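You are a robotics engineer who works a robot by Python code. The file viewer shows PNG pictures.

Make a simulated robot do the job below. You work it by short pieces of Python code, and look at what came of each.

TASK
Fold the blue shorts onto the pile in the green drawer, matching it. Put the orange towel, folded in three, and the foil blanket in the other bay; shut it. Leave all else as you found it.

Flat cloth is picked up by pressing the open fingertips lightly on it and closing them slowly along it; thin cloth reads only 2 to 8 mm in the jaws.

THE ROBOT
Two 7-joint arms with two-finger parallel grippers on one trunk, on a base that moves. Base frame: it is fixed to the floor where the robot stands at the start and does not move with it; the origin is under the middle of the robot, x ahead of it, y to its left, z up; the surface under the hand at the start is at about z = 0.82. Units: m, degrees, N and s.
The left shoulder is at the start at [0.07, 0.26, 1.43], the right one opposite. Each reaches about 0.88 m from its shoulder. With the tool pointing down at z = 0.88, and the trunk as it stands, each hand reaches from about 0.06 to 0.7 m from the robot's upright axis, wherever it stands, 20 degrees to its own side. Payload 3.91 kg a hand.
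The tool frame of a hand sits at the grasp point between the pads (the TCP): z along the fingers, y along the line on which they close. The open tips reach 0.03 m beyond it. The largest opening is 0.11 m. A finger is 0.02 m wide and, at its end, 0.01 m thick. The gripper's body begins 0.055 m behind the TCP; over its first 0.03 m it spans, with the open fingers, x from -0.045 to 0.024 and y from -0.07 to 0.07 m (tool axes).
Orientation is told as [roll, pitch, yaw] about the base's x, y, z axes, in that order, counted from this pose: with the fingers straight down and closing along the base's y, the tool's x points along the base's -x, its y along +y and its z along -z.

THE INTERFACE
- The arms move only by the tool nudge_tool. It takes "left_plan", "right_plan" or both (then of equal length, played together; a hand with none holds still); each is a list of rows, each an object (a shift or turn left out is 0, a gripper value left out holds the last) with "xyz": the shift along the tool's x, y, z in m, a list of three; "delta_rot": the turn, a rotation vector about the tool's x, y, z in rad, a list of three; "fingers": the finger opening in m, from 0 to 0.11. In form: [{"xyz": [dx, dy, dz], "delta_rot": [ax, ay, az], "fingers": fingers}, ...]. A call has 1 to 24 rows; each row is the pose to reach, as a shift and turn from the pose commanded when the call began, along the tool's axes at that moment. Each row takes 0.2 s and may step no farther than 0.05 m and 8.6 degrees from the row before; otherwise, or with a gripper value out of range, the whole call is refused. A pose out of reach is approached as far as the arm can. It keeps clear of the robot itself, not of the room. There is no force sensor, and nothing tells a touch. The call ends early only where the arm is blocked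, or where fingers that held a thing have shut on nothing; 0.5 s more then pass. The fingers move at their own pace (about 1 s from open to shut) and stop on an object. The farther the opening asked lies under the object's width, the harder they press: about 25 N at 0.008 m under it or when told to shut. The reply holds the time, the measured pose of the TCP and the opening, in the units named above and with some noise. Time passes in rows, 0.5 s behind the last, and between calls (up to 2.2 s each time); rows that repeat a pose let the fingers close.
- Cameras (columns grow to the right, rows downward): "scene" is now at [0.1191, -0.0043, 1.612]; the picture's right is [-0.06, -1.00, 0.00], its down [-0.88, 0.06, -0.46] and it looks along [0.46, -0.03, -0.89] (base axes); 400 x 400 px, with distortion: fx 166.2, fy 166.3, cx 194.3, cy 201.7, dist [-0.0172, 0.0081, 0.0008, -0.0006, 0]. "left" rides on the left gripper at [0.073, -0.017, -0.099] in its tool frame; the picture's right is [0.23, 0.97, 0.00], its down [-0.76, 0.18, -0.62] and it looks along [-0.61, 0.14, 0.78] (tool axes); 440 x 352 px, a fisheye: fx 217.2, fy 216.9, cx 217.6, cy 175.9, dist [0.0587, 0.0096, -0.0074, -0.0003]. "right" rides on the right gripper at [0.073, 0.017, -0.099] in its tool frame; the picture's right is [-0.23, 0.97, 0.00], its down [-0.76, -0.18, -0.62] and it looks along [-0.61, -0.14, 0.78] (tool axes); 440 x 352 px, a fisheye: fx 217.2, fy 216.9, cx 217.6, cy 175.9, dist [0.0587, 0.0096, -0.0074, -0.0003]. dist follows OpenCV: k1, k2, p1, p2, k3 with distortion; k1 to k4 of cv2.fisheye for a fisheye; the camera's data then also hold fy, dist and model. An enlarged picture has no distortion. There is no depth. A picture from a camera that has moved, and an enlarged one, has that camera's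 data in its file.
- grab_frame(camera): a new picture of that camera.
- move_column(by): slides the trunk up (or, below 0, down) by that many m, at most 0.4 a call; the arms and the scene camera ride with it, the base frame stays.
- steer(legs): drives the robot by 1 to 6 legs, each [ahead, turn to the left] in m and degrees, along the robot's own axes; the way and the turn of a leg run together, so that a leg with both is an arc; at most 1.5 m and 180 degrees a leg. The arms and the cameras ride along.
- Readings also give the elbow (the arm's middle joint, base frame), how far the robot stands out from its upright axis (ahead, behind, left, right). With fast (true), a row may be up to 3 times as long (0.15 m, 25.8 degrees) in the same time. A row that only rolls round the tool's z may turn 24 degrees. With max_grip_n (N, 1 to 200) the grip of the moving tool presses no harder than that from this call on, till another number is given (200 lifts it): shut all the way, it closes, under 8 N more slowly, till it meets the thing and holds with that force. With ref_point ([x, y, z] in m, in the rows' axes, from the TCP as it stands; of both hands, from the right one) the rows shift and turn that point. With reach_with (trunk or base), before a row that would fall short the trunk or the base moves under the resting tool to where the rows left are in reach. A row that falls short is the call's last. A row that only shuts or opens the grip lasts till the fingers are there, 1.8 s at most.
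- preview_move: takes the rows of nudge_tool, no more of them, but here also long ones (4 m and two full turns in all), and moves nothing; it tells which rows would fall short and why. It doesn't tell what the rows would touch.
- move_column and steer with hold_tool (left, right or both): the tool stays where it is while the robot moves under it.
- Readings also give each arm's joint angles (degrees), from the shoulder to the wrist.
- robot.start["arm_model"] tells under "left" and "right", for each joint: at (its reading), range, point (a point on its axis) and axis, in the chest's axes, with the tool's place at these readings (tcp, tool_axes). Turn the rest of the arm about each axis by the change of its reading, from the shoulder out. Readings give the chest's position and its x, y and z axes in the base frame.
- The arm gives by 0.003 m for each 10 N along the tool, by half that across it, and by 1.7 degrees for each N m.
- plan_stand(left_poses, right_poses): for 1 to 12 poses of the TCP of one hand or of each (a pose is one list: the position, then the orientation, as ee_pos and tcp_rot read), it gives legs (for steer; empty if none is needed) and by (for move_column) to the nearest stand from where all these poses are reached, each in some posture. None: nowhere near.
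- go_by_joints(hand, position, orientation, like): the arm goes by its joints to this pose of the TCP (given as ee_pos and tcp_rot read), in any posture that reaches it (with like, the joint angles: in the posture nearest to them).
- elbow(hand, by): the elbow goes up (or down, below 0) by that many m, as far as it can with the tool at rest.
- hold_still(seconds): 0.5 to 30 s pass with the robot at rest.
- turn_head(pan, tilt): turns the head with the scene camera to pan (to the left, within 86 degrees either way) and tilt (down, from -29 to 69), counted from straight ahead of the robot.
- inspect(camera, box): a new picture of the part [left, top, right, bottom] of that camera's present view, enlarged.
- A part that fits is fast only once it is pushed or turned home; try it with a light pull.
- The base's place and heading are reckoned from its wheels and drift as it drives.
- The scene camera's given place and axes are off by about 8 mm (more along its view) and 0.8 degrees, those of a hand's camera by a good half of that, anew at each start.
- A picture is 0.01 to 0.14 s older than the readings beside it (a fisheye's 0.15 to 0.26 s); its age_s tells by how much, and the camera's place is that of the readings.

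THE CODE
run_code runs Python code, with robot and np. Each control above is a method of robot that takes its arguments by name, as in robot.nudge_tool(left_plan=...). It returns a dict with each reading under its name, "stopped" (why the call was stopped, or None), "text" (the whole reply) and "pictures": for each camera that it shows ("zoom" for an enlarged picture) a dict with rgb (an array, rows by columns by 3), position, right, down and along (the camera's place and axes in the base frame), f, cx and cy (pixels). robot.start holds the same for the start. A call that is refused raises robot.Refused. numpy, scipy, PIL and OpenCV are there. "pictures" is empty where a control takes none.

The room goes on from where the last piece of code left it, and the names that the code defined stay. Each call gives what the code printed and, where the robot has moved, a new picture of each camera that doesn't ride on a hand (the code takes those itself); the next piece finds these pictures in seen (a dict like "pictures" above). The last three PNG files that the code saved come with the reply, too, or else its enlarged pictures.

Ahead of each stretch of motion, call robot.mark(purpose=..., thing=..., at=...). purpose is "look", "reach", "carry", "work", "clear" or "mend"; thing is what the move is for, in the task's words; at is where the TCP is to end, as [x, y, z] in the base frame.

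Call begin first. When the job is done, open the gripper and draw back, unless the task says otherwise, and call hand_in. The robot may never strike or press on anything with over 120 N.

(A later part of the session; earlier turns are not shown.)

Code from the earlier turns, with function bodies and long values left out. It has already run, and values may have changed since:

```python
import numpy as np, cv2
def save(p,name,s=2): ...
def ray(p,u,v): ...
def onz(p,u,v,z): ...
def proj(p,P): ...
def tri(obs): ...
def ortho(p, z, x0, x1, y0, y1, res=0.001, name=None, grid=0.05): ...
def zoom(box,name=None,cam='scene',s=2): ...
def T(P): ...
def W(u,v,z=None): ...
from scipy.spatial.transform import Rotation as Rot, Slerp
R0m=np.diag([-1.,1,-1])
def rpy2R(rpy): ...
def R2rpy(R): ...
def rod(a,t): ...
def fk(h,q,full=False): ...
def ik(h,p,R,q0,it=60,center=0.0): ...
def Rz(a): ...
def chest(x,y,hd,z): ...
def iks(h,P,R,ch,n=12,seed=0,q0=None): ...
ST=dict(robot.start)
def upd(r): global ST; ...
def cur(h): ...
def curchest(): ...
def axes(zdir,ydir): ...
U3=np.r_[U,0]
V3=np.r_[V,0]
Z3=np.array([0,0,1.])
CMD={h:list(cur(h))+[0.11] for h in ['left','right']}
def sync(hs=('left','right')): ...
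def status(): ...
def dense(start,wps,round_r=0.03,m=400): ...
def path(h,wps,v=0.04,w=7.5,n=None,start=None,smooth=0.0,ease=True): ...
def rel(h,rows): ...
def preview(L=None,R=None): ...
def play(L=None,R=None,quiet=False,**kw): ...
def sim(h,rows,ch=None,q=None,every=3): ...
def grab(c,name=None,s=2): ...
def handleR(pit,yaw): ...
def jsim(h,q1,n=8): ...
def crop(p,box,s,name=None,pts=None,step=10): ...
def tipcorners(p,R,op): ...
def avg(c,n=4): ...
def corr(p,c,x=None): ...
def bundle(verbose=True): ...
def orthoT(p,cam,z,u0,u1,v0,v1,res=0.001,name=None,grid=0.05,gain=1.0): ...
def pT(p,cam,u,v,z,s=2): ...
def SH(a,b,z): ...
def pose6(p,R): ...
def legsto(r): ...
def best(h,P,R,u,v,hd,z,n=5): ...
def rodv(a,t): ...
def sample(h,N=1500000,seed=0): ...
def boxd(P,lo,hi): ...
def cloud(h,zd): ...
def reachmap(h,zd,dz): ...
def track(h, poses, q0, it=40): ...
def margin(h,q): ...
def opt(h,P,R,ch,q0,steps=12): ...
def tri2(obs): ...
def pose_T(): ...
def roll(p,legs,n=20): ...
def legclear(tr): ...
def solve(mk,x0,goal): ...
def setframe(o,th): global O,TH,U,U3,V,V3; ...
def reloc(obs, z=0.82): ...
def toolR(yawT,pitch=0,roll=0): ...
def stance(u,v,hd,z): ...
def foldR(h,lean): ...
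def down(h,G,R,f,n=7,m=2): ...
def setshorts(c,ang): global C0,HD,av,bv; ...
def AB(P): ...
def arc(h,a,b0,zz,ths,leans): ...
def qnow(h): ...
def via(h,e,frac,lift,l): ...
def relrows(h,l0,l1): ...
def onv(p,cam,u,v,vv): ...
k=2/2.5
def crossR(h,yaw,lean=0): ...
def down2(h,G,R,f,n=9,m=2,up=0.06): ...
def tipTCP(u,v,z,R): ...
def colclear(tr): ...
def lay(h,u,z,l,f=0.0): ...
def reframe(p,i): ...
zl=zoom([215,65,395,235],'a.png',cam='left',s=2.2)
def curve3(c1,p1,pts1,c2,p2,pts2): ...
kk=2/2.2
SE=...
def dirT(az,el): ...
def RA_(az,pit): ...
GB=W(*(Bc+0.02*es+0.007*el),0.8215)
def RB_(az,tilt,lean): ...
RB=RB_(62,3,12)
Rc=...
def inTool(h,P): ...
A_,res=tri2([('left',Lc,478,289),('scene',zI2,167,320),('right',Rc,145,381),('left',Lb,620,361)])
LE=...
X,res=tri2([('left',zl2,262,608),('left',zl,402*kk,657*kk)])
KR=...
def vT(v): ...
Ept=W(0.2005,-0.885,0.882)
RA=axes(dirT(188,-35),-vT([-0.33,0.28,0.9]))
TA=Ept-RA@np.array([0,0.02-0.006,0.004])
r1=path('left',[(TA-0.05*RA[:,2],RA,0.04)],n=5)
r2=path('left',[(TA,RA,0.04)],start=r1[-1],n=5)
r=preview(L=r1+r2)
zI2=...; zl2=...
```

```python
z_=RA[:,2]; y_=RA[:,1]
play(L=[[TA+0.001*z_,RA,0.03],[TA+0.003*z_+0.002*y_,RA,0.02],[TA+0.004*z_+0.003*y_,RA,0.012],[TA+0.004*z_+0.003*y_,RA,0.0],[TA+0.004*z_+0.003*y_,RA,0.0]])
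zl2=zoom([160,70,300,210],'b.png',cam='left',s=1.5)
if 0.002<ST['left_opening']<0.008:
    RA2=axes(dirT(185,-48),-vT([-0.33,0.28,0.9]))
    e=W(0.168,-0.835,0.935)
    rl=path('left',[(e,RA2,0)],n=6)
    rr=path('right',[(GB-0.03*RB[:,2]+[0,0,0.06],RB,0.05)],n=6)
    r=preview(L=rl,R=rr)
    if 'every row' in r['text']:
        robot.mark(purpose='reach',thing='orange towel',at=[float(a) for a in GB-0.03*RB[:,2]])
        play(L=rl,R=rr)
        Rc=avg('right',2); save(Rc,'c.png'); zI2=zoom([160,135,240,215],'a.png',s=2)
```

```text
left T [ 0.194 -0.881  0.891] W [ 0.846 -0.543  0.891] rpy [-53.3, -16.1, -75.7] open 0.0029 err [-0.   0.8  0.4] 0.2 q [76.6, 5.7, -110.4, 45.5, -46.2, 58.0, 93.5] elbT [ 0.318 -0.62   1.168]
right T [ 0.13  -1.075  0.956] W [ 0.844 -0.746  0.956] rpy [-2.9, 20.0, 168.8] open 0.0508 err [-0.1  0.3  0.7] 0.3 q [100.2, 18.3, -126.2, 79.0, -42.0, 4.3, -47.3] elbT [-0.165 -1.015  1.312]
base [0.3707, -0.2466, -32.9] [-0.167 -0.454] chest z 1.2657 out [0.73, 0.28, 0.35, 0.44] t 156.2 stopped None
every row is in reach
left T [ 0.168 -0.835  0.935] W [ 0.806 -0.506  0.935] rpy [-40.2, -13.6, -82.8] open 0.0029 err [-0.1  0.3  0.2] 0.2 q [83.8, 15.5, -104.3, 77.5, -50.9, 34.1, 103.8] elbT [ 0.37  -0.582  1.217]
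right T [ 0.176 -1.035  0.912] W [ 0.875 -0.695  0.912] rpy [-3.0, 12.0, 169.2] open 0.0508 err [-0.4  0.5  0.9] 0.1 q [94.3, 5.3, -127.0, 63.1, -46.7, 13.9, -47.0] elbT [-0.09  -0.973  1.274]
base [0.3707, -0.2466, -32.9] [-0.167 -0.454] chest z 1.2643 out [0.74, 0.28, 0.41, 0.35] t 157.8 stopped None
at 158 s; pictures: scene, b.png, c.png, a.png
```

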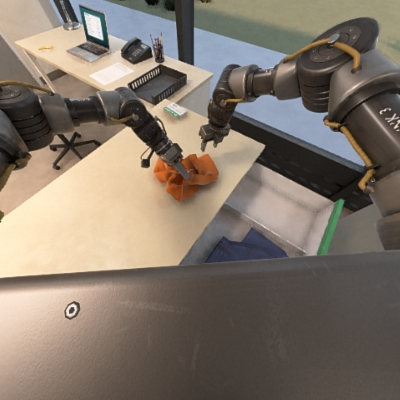

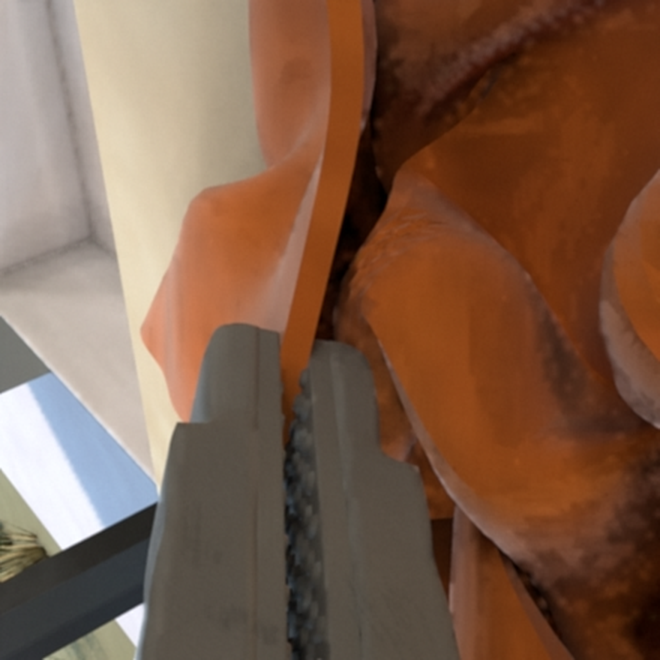

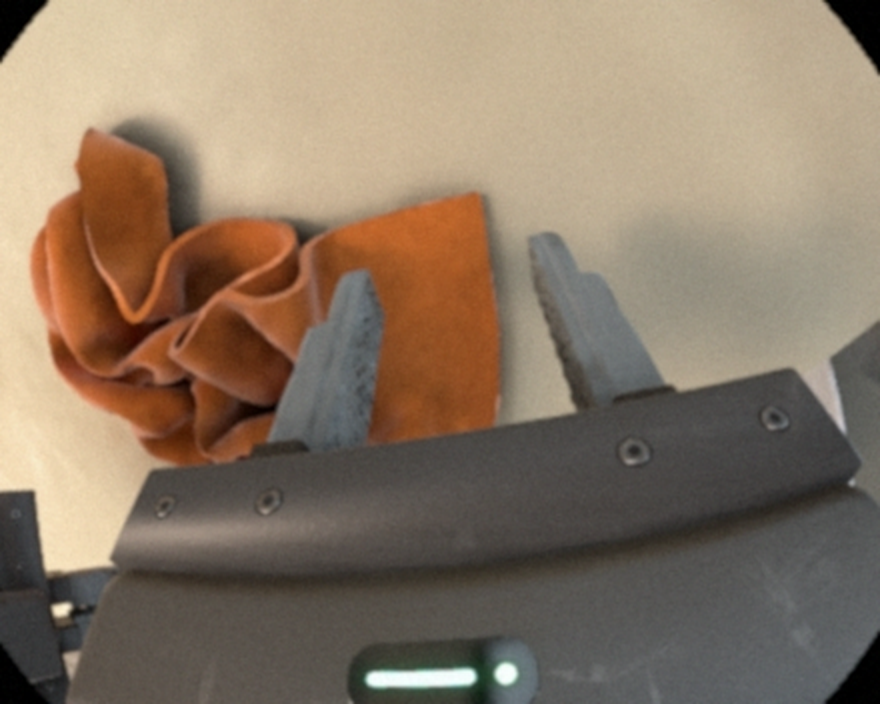

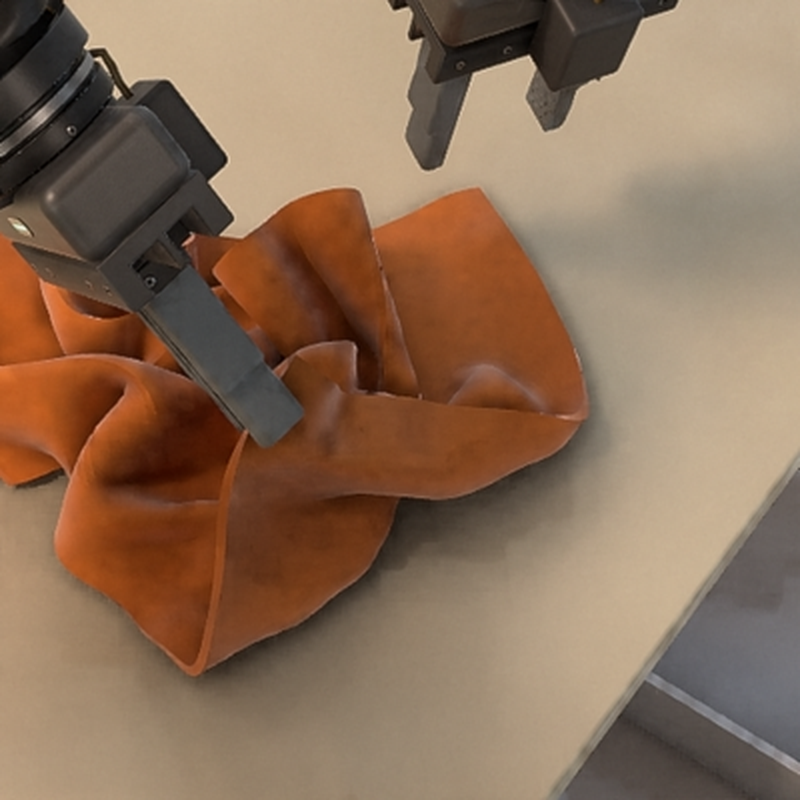

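```python
Bp,res=tri2([('right',Rc,482,192),('scene',zI2,479,188)]); print(Bp,res,pT(Rc,'right',482,192,0.826))
e1=pT(Rc,'right',495,290,0.826); e2=pT(Rc,'right',400,210,0.826); print(e1,e2,'ear',tri2([('right',Rc,297,290),('scene',zI2,358,191)]))
Bc=pT(Rc,'right',482,192,0.826)[:2]; es=(e1[:2]-Bc)/np.linalg.norm(e1[:2]-Bc); el=np.array([es[1],-es[0]]); azB=np.degrees(np.arctan2(el[1],el[0])); print(es,el,azB)
RB=RB_(azB,4,10)
GB=W(*(Bc+0.02*es+0.006*el),0.8235); TB=GB-0.03*RB[:,2]
print([T(TB+RB@np.array([x,s*0.025,0.03])).tolist() for s in(-1,1) for x in (-0.01,0.01)])
rr=path('right',[(TB+[0,0,0.012],RB,0.05)],n=4); rr+=path('right',[(TB,RB,0.05)],start=rr[-1],n=2,ease=False)
play(R=rr)
zr2=zoom([150,70,310,220],'c.png',cam='right',s=2); zI2=zoom([180,135,240,195],'a.png',s=2)
```

```text
[ 0.192 -1.057  0.825] [0.0004 0.0004] [ 0.192 -1.057  0.826]
[ 0.154 -1.034  0.826] [ 0.209 -1.025  0.826] ear (array([ 0.214, -0.985,  0.87 ]), array([0.0002, 0.0002]))
[-0.85550008  0.51780268] [0.51780268 0.85550008] 58.815025341261716
[[0.183, -1.015, 0.824], [0.199, -1.025, 0.827], [0.157, -1.058, 0.82], [0.173, -1.068, 0.823]]
left T [ 0.168 -0.835  0.935] W [ 0.807 -0.506  0.935] rpy [-40.2, -13.6, -82.8] open 0.0029 err [0.2 0.4 0.1] 0.2 q [83.8, 15.5, -104.3, 77.5, -50.9, 34.1, 103.8] elbT [ 0.37  -0.582  1.217]
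right T [ 0.173 -1.04   0.854] W [ 0.874 -0.701  0.854] rpy [-3.9, 10.2, 166.0] open 0.0508 err [0.1 0.2 0.9] 0.3 q [86.4, 3.3, -126.1, 52.7, -46.9, 14.6, -50.2] elbT [-0.081 -0.962  1.222]
base [0.3707, -0.2466, -32.9] [-0.167 -0.454] chest z 1.264 out [0.75, 0.28, 0.41, 0.34] t 159.6 stopped None
at 160 s; pictures: scene, c.png, a.png
```

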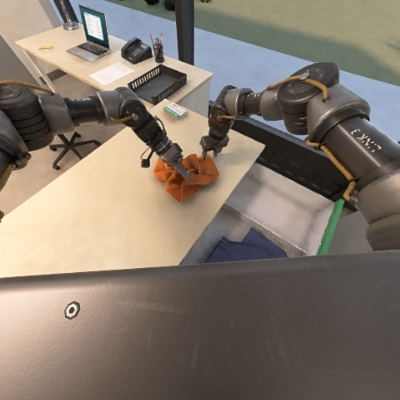

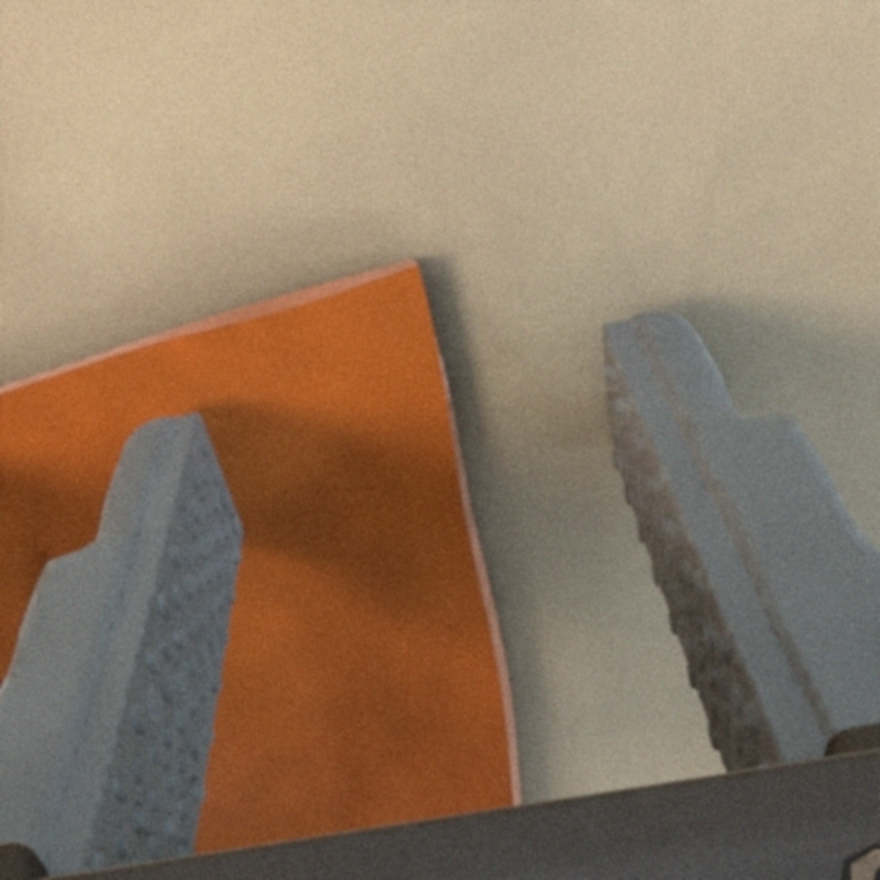

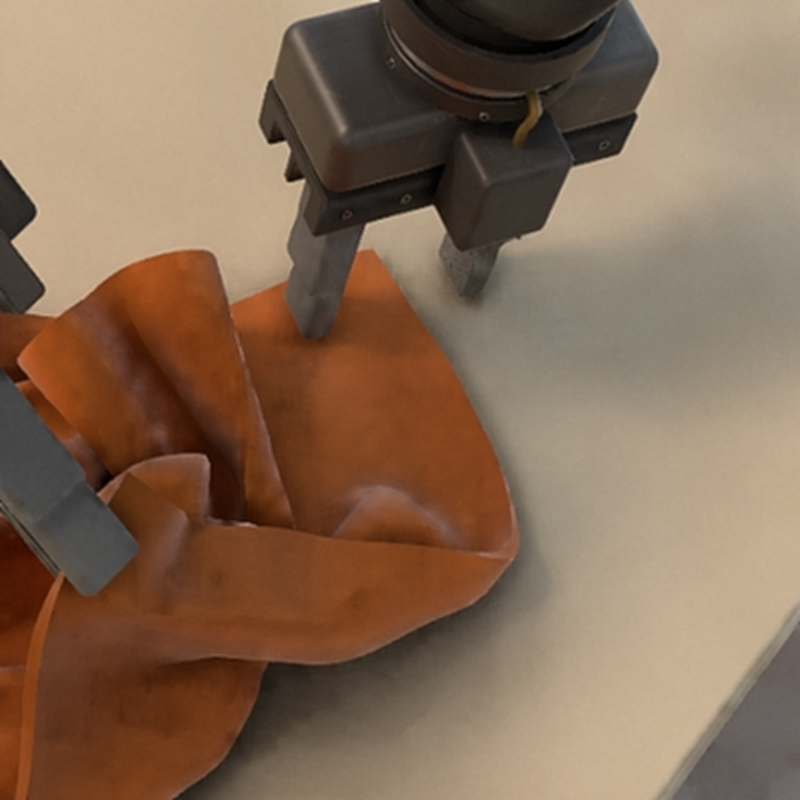

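```python
TB2=TB-[0,0,0.002]
play(R=[[TB2,RB,f] for f in [0.05,0.043,0.036,0.029,0.022,0.016,0.012,0.0,0.0]])
zr2=zoom([150,70,310,220],'c.png',cam='right',s=2); zI2=zoom([180,135,240,195],'a.png',s=2)
```

```text
left T [ 0.168 -0.834  0.935] W [ 0.806 -0.506  0.935] rpy [-40.2, -13.6, -82.8] open 0.0029 err [-0.2  0.8  0.4] 0.2 q [83.8, 15.5, -104.3, 77.5, -50.9, 34.1, 103.8] elbT [ 0.37  -0.582  1.216]
right T [ 0.173 -1.04   0.854] W [ 0.874 -0.7    0.854] rpy [-4.1, 10.1, 166.1] open 0.0044 err [0.3 0.8 2.8] 0.3 q [86.2, 3.2, -126.1, 52.4, -46.7, 15.0, -50.5] elbT [-0.081 -0.961  1.221]
base [0.3707, -0.2466, -32.9] [-0.167 -0.454] chest z 1.264 out [0.75, 0.28, 0.41, 0.34] t 166.7 stopped None
at 167 s; pictures: scene, c.png, a.png
```

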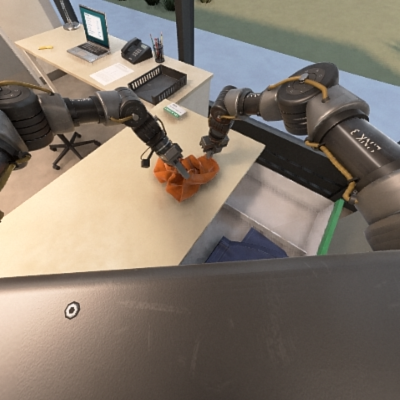

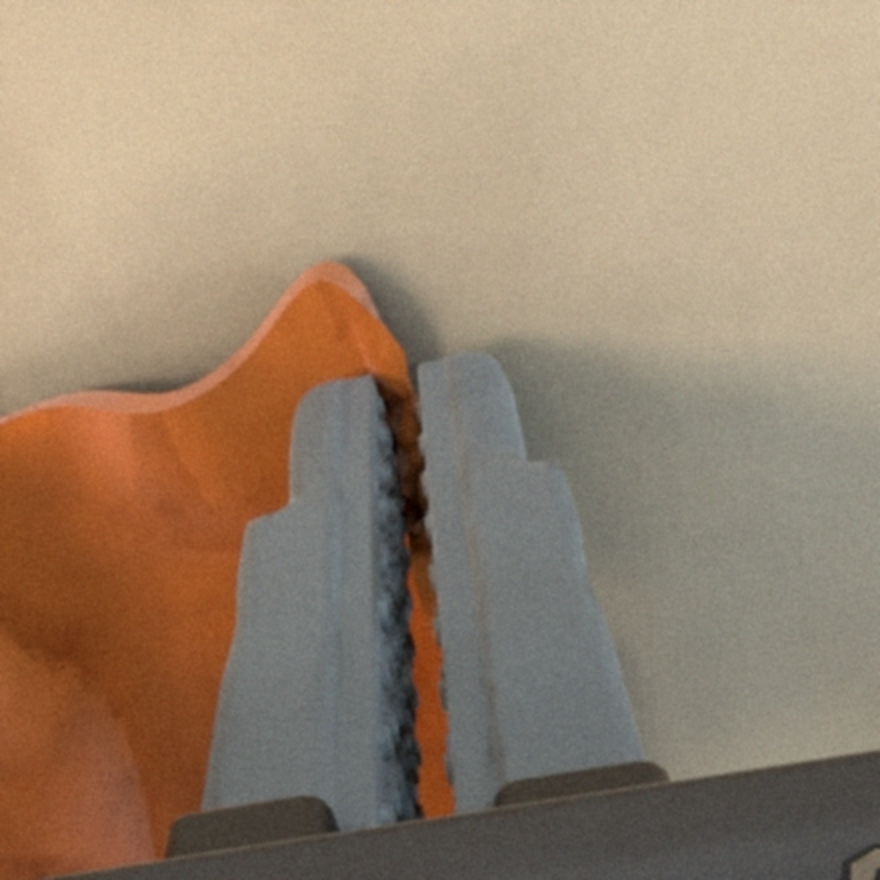

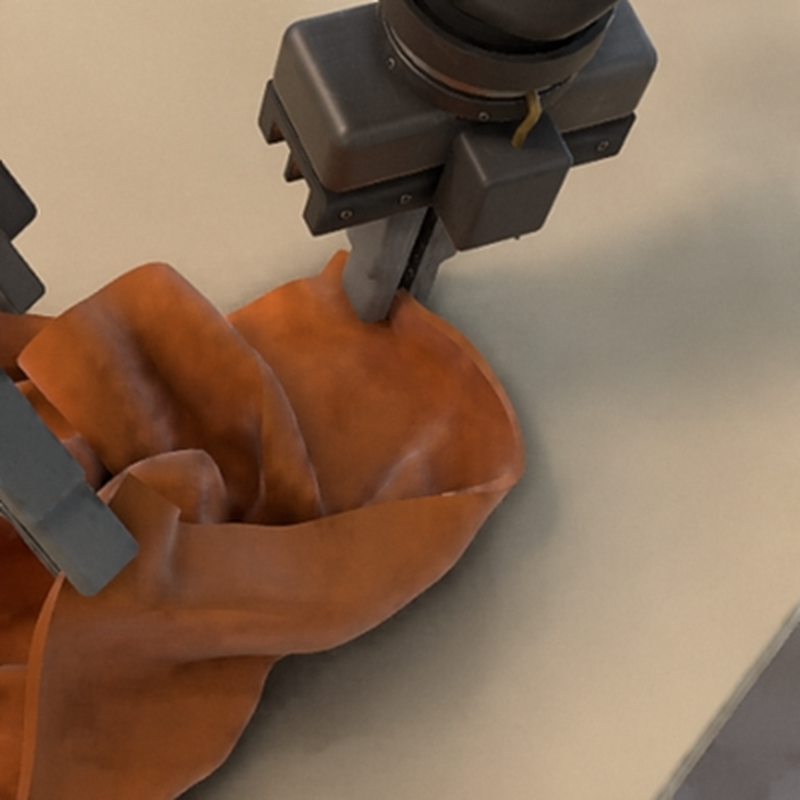

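```python
def RF(x,y,z):
    c,Rc=curchest(); h=np.arctan2(Rc[1,0],Rc[0,0]); return np.array([c[0]+x*np.cos(h)-y*np.sin(h),c[1]+x*np.sin(h)+y*np.cos(h),z])
def heading(): Rc=curchest()[1]; return np.degrees(np.arctan2(Rc[1,0],Rc[0,0]))
def towR(h,lean,inw=0,hd=None):
    hd=heading() if hd is None else hd; s=-1 if h=='left' else 1
    return Rz(hd)@rod(np.array([0,1.,0]),np.radians(-lean))@rod(np.array([1.,0,0]),np.radians(s*inw))@Rz(s*90)@R0m
def tip2(P,R,f=0.0): return [np.array(P)-0.03*R[:,2],R,f]
def tips(h,cmd=False):
    p,R=(CMD[h][0],CMD[h][1]) if cmd else cur(h); return p+0.03*R[:,2]
def toRF(P):
    c,Rc=curchest(); q=Rc.T@(np.array(P)-c); q[2]=P[2]; return np.round(q,3)
print(toRF(tips('left')),toRF(tips('right')))
eL=tip2(RF(0.58,0.105,1.09),towR('left',30,42)); eR=tip2(RF(0.58,-0.125,1.09),towR('right',35,0))
mR=[RF(0.65,-0.125,0.95),Slerp([0,1],Rot.from_matrix([CMD['right'][1],eR[1]]))(0.15).as_matrix(),0]
mL=[CMD['left'][0]+(eL[0]-CMD['left'][0])*0.2,Slerp([0,1],Rot.from_matrix([CMD['left'][1],eL[1]]))(0.2).as_matrix(),0]
rl=path('left',[mL,eL],n=18,smooth=1); rr=path('right',[mR,eR],n=18,smooth=1)
print([round(float(np.linalg.norm(a[0]+0.03*a[1][:,2]-b[0]-0.03*b[1][:,2])),3) for a,b in zip(rl,rr)])
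r=preview(L=rl,R=rr)
if 'every row' in r['text']:
    robot.mark(purpose='work',thing='orange towel',at=[float(a) for a in eR[0]+[0,0,0.165]])
    play(L=rl,R=rr)
    zJ=zoom([120,70,290,240],'a.png',s=2); Lc=grab('left','b.png'); Rc=grab('right','c.png')
```

```text
[0.495 0.    0.913] [ 0.673 -0.106  0.824]
[0.22, 0.21, 0.203, 0.2, 0.197, 0.195, 0.194, 0.194, 0.194, 0.196, 0.198, 0.201, 0.205, 0.209, 0.214, 0.22, 0.227, 0.23]
every row is in reach
left T [ 0.292 -0.813  1.11 ] W [ 0.918 -0.448  1.11 ] rpy [37.8, -35.4, -147.0] open 0.0026 err [0.4 0.4 0.4] 0.0 q [100.3, 45.2, -102.3, 113.7, -33.0, -2.4, 57.3] elbT [ 0.45  -0.405  1.31 ]
right T [ 0.094 -0.967  1.115] W [ 0.777 -0.655  1.115] rpy [-34.8, 0.0, 57.1] open 0.0035 err [0.1 0.  0.7] 0.2 q [118.6, 15.9, -113.7, 116.7, -69.7, -16.6, 99.2] elbT [-0.171 -0.977  1.432]
base [0.3707, -0.2466, -32.9] [-0.167 -0.454] chest z 1.2647 out [0.6, 0.28, 0.58, 0.41] t 170.8 stopped None
at 172 s; pictures: scene, a.png, b.png, c.png
```

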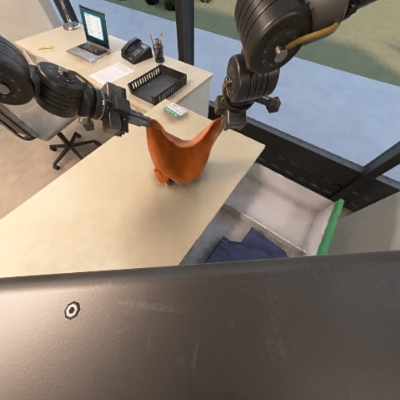

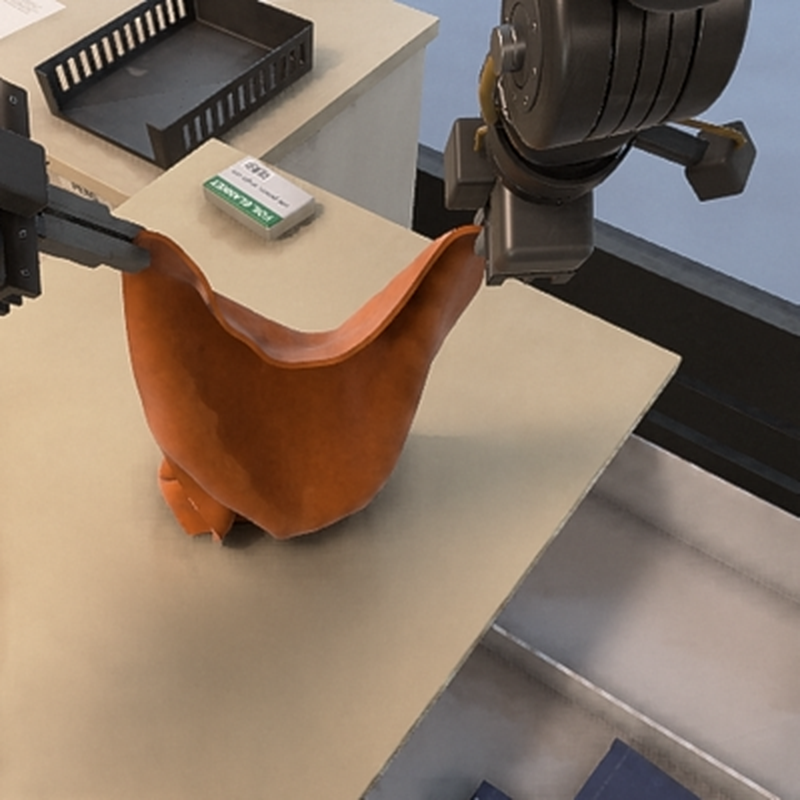

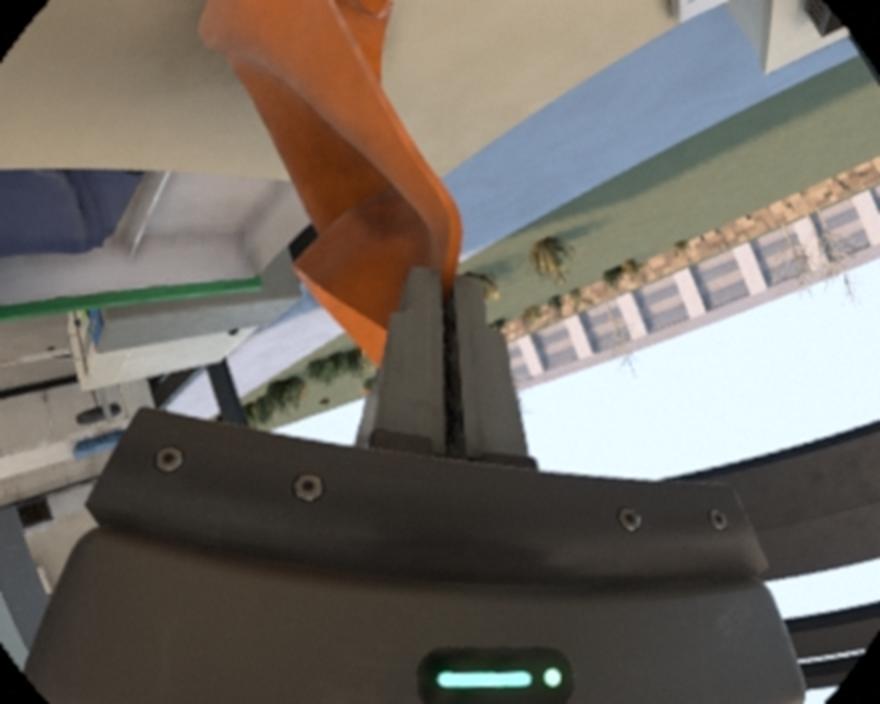

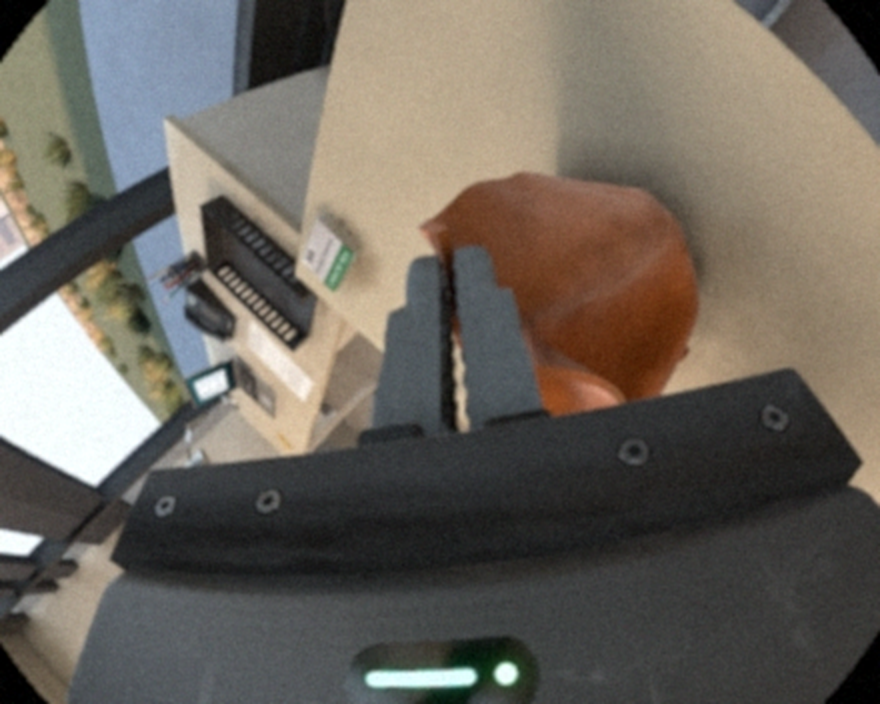

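```python
X,res=tri2([('scene',zJ,300,366),('left',Lc,296,266)]); S_=W(*X); print(X,res,toRF(S_))
tl,tr_=tips('left'),tips('right'); print(np.linalg.norm(tl-S_),np.linalg.norm(tr_-S_))
poly=np.array([(152,248),(178,250),(200,275),(213,297),(222,322),(255,345),(285,363),(320,365),(352,352),(385,322),(415,280),(440,243),(462,229),(480,232)],float)
# depth profile: linear from hand to sag apex
q=corr(zJ,'scene'); o=q['position']; dl,ds,dr=[np.linalg.norm(P-o) for P in(tl,S_,tr_)]
s=np.r_[0,np.cumsum(np.linalg.norm(np.diff(poly,axis=0),axis=1))]; dep=np.interp(s,[0,s[6]+15,s[-1]],[dl,ds,dr])
P3=np.array([o+ray(q,u/2,v/2)[1]*d_ for (u,v),d_ in zip(poly,dep)]); print('edge length',np.linalg.norm(np.diff(P3,axis=0),axis=1).sum())
zr2=zoom([170,80,290,200],'c.png',cam='right',s=2)
zq=zoom([205,105,240,140],'a.png'); zq=zoom([138,108,173,143],'b.png')
```

```text
[ 0.177 -0.862  1.028] [0.0013 0.0013] [0.533 0.006 1.028]
0.12630081699579124 0.1521560611138696
edge length 0.28765896862810564
at 172 s; pictures: c.png, a.png, b.png
```

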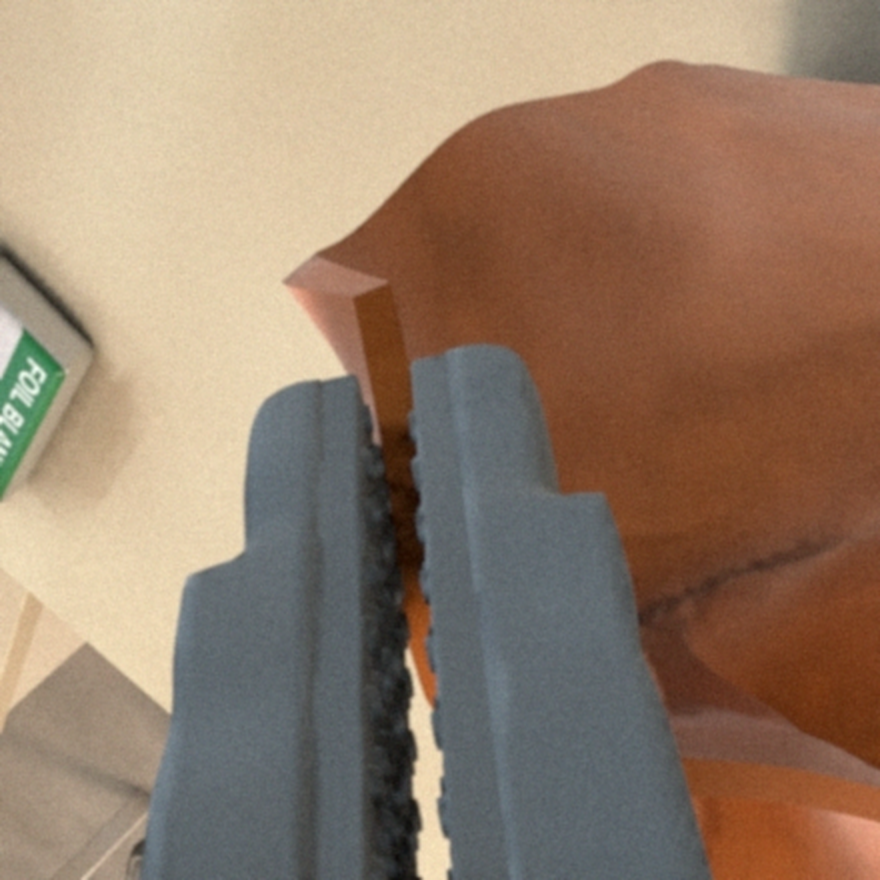

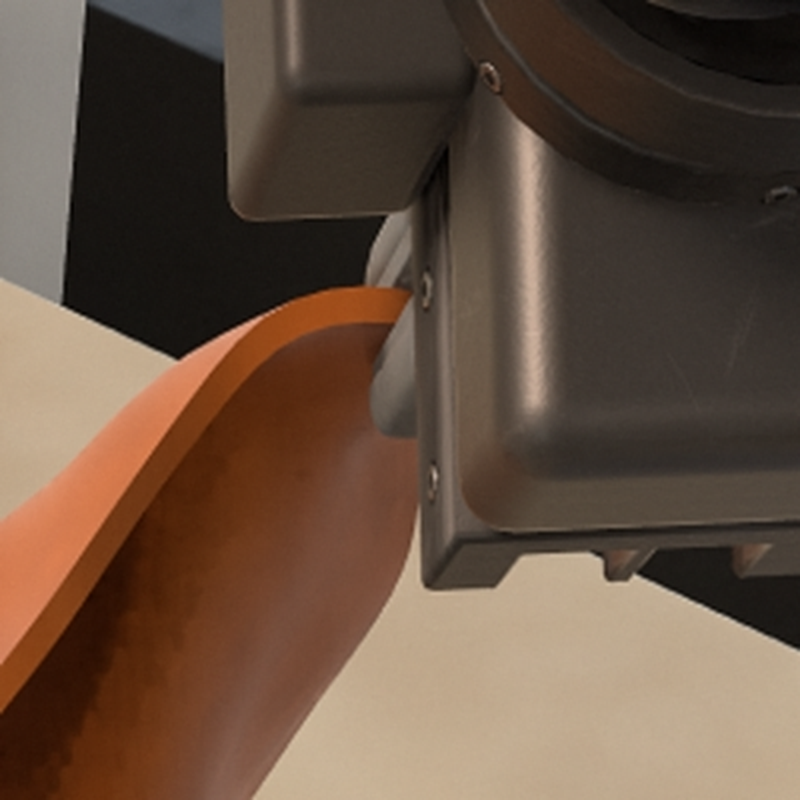

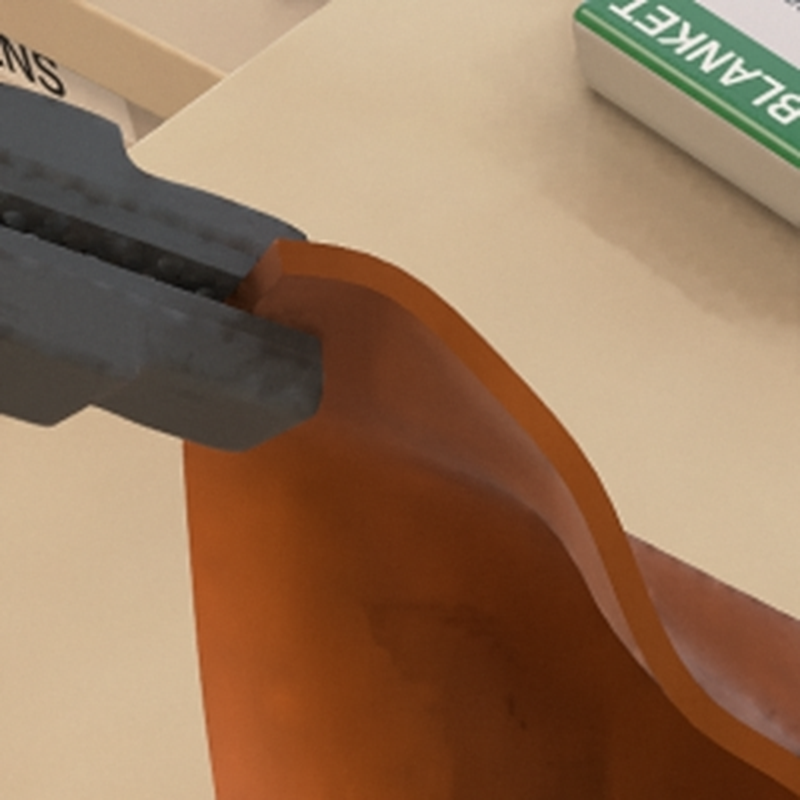

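```python
eL=tip2(RF(0.58,0.135,1.11),towR('left',25,55)); eR=tip2(RF(0.58,-0.135,1.11),towR('right',35,5))
rl=path('left',[eL],n=4); rr=path('right',[eR],n=4)
r=preview(L=rl,R=rr)
if 'every row' in r['text']:
    play(L=rl,R=rr,quiet=True)
    r=upd(robot.move_column(by=0.163)); sync(); status()
    zJ=zoom([110,70,300,260],'a.png',s=2); Lc=grab('left','b.png'); Rc=grab('right','c.png')
```

```text
every row is in reach
left T [ 0.321 -0.795  1.288] W [ 0.94  -0.422  1.288] rpy [39.3, -47.8, -154.1] open 0.0026 err [0. 0. 0.] 0.0 q [96.4, 51.7, -100.1, 106.8, -26.2, 17.0, 52.2] elbT [ 0.457 -0.365  1.451]
right T [ 0.085 -0.976  1.297] W [ 0.77  -0.666  1.297] rpy [-35.2, -4.1, 60.1] open 0.0035 err [0. 0. 0.] 0.0 q [119.6, 22.6, -111.8, 119.0, -66.0, -16.2, 93.3] elbT [-0.212 -0.995  1.596]
base [0.3707, -0.2466, -32.9] [-0.167 -0.454] chest z 1.4279 out [0.62, 0.28, 0.61, 0.45] t 176.2 stopped None
at 178 s; pictures: scene, a.png, b.png, c.png
```

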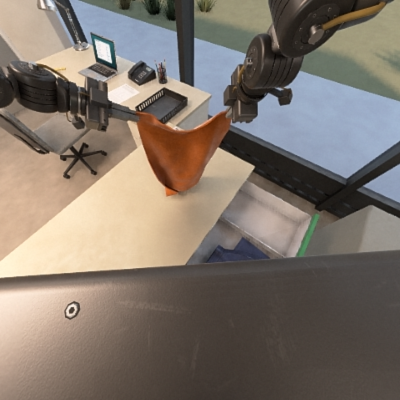

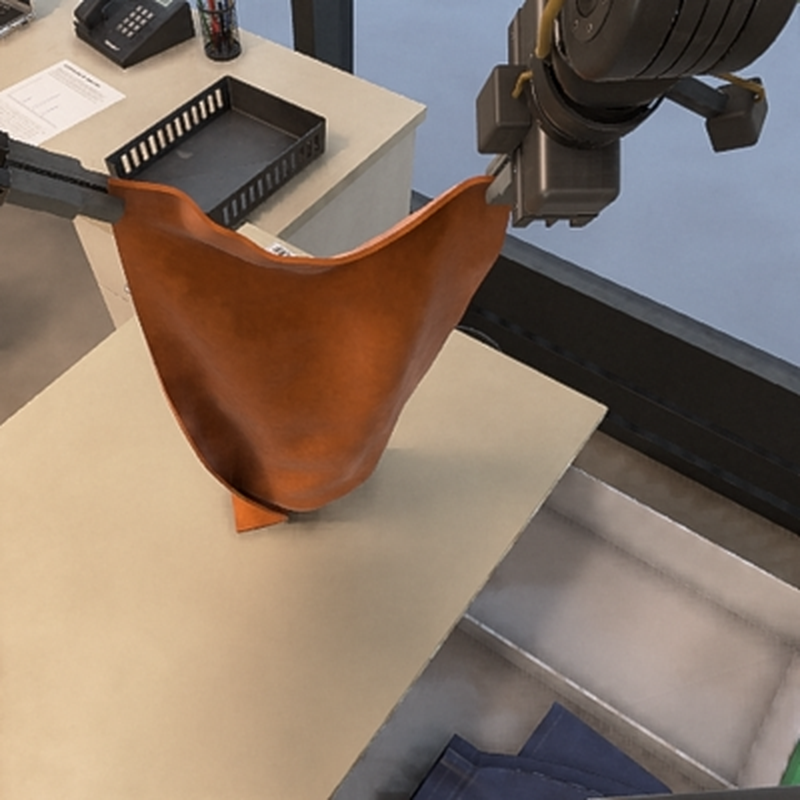

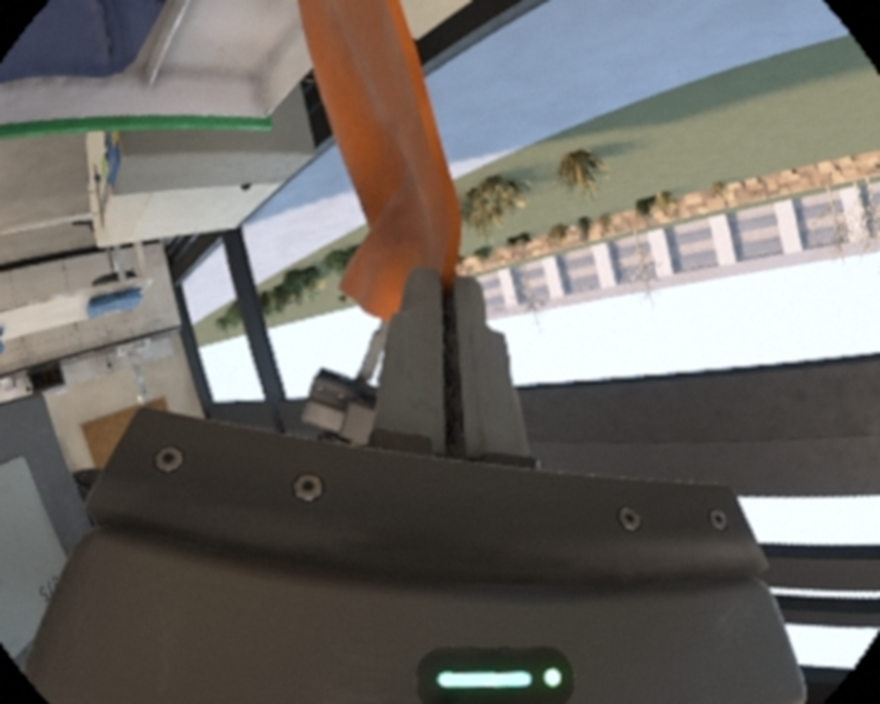

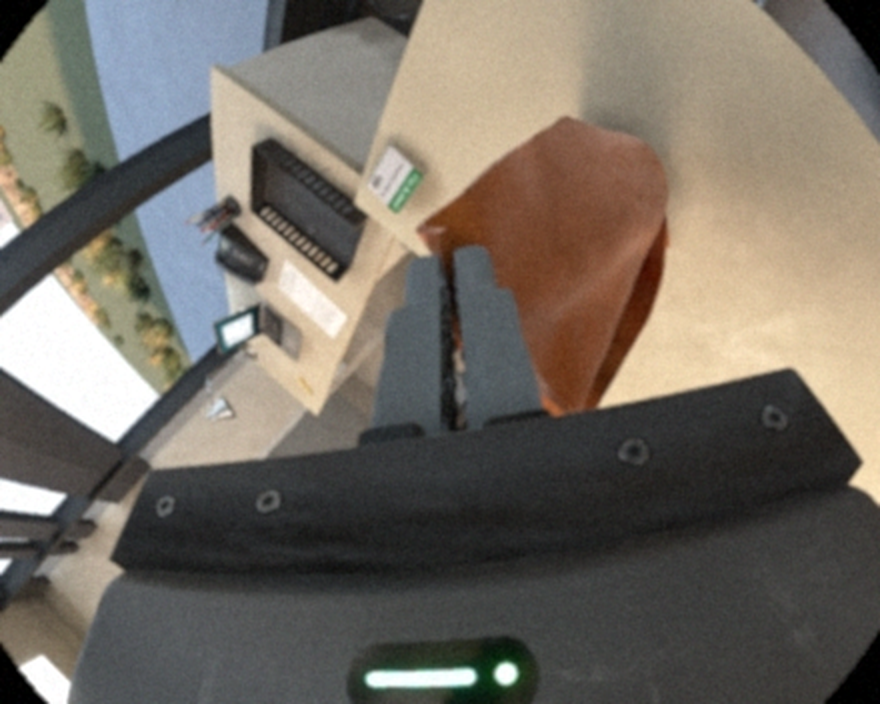

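```python
X,res=tri2([('scene',zJ,305,261),('left',Lc,342,288)]); S_=W(*X); print(X,res,toRF(S_))
def edgelen(pic,poly,iapex,S_):
    tl,tr_=tips('left'),tips('right'); poly=np.array(poly,float)
    q=corr(pic,'scene'); o=q['position']; dl,ds,dr=[np.linalg.norm(P-o) for P in(tl+[0,0,0.012],S_,tr_+[0,0,0.012])]
    s=np.r_[0,np.cumsum(np.linalg.norm(np.diff(poly,axis=0),axis=1))]; dep=np.interp(s,[0,s[iapex],s[-1]],[dl,ds,dr])
    P3=np.array([o+ray(q,u/2,v/2)[1]*d_ for (u,v),d_ in zip(poly,dep)]); return np.linalg.norm(np.diff(P3,axis=0),axis=1).sum(),np.linalg.norm(P3[0]-P3[-1])
print(edgelen(zJ,[(122,183),(165,186),(190,202),(215,222),(260,247),(305,261),(345,258),(400,228),(445,197),(475,180),(497,180)],5,S_))
legs=solve(lambda x:[[x[0],0],[x[1],x[2]],[x[3],0]],[-0.1,-0.2,50,-0.2],[-0.68,-0.29,0]); tr=roll(pose_T(),legs); print(colclear(tr))
print([np.round([x+0.58*np.cos(np.radians(h)),y+0.58*np.sin(np.radians(h))],2).tolist() for x,y,h in tr[::6]])
```

```text
[ 0.181 -0.866  1.251] [0.0006 0.0006] [0.538 0.006 1.251]
(np.float64(0.28956758890914724), np.float64(0.26250694144251313))
[[-0.091, 0.0], [-0.226, 50.696], [-0.257, 0.0]] end [-0.68 -0.29  0.  ] leg clearance 0.121 ext [ -0.68  -0.45 -50.7 ] [-0.17 -0.29  0.  ]
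(np.float64(0.071), np.float64(0.365))
[[0.2, -0.9], [0.18, -0.88], [0.16, -0.86], [0.15, -0.84], [0.19, -0.7], [0.21, -0.53], [0.19, -0.37], [0.12, -0.29], [0.04, -0.29], [-0.04, -0.29]]
at 178 s; pictures: none, as the robot has not moved
```

```python
eL=tip2(RF(0.58,0.145,1.273),towR('left',20,55)); eR=tip2(RF(0.58,-0.145,1.273),towR('right',33,5))
rl=path('left',[eL],n=2); rr=path('right',[eR],n=2)
play(L=rl,R=rr,quiet=True)
robot.mark(purpose='work',thing='orange towel',at=[float(a) for a in W(-0.12,-0.435,1.3)])
r=upd(robot.steer(legs=legs)); sync(); status(); print(pose_T())
zJ=zoom([100,70,310,280],'a.png',s=2.5); Lc=grab('left','b.png'); Rc=grab('right','c.png')
```

```text
left T [-0.107 -0.121  1.29 ] W [0.326 0.089 1.29 ] rpy [32.4, -50.4, -97.7] open 0.0026 err [0. 0. 0.] 0.0 q [97.1, 51.5, -99.7, 103.9, -28.9, 22.2, 55.2] elbT [-0.358  0.245  1.455]
right T [-0.115 -0.439  1.298] W [ 0.416 -0.216  1.298] rpy [-33.0, -4.2, 111.0] open 0.0035 err [0. 0. 0.] 0.0 q [119.7, 24.5, -111.4, 117.8, -65.8, -13.2, 90.5] elbT [-0.293 -0.683  1.595]
base [-0.1652, -0.2543, 18.5] [-0.68  -0.298] chest z 1.4279 out [0.62, 0.28, 0.61, 0.46] t 184.5 stopped None
[-0.68001889 -0.29773582  0.70407011]
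at 186 s; pictures: scene, a.png, b.png, c.png
```

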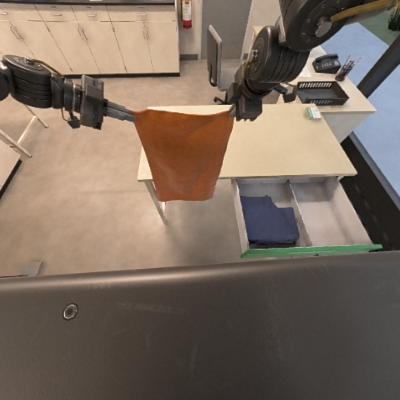

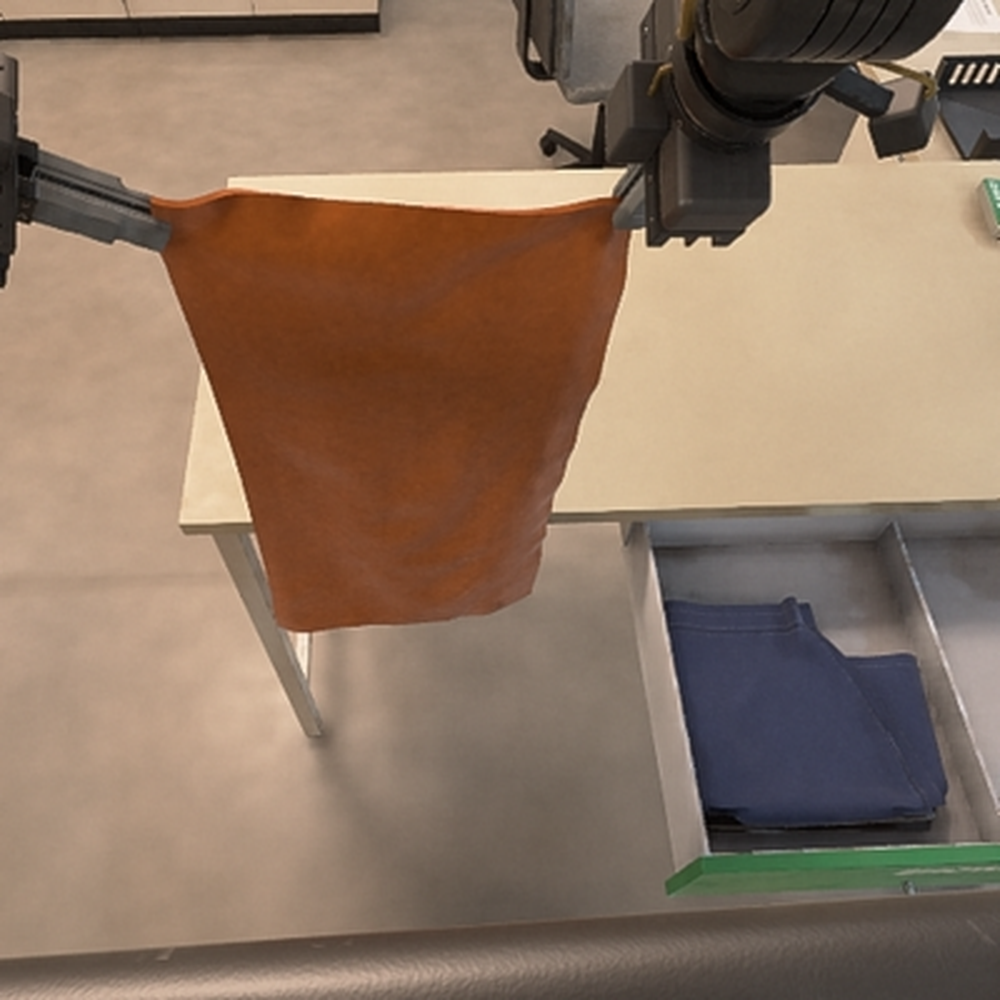

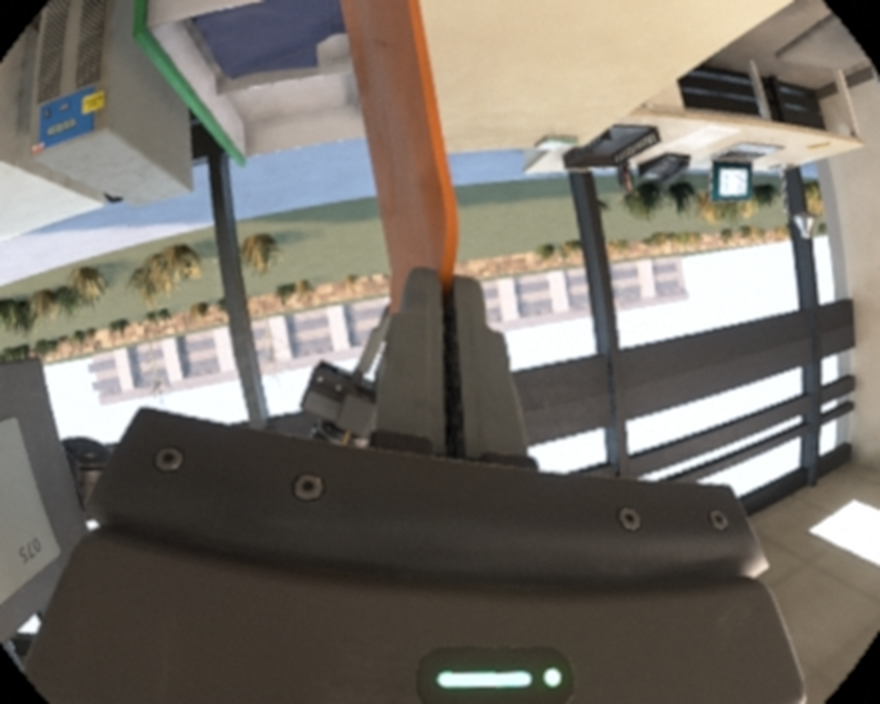

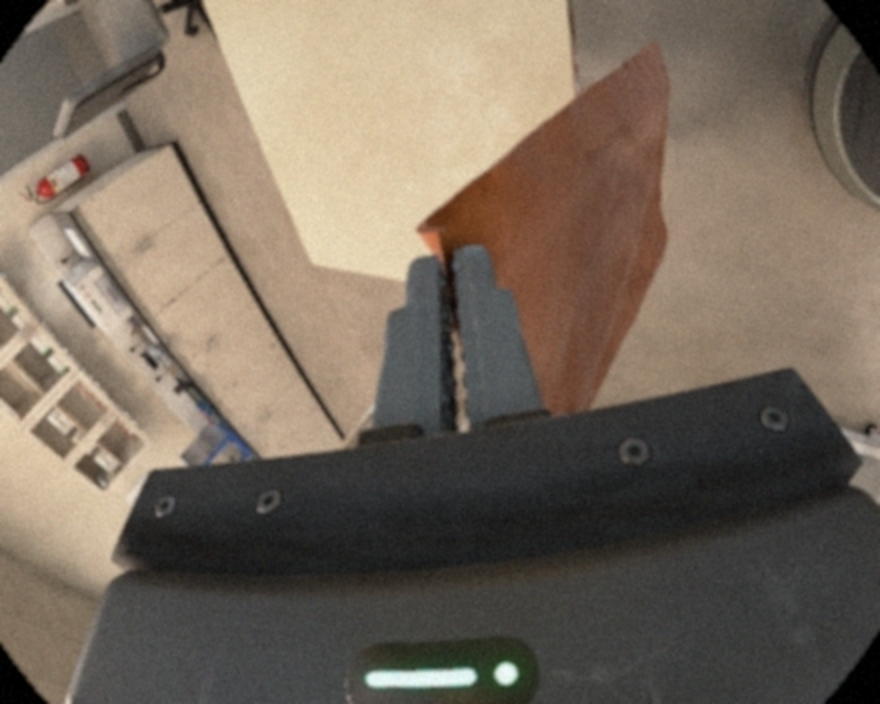

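```python
zK=zoom([225,90,375,265],'a.png',s=2)
print('BR',tri2([('scene',zJ,531*k,592*k),('right',Rc,657,43)]))
print('BL',tri2([('scene',zJ,283*k,630*k),('right',Rc,668,238)]))
print(T(tips('left')),T(tips('right')))
zK2=zoom([145,165,225,215],'b.png',s=2)
```

```text
BR (array([-0.093, -0.431,  0.772]), array([0.009, 0.009]))
BL (array([-0.11 , -0.127,  0.728]), array([0.0125, 0.0125]))
[-0.101 -0.146  1.274] [-0.099 -0.436  1.273]
at 190 s; pictures: a.png, b.png
```

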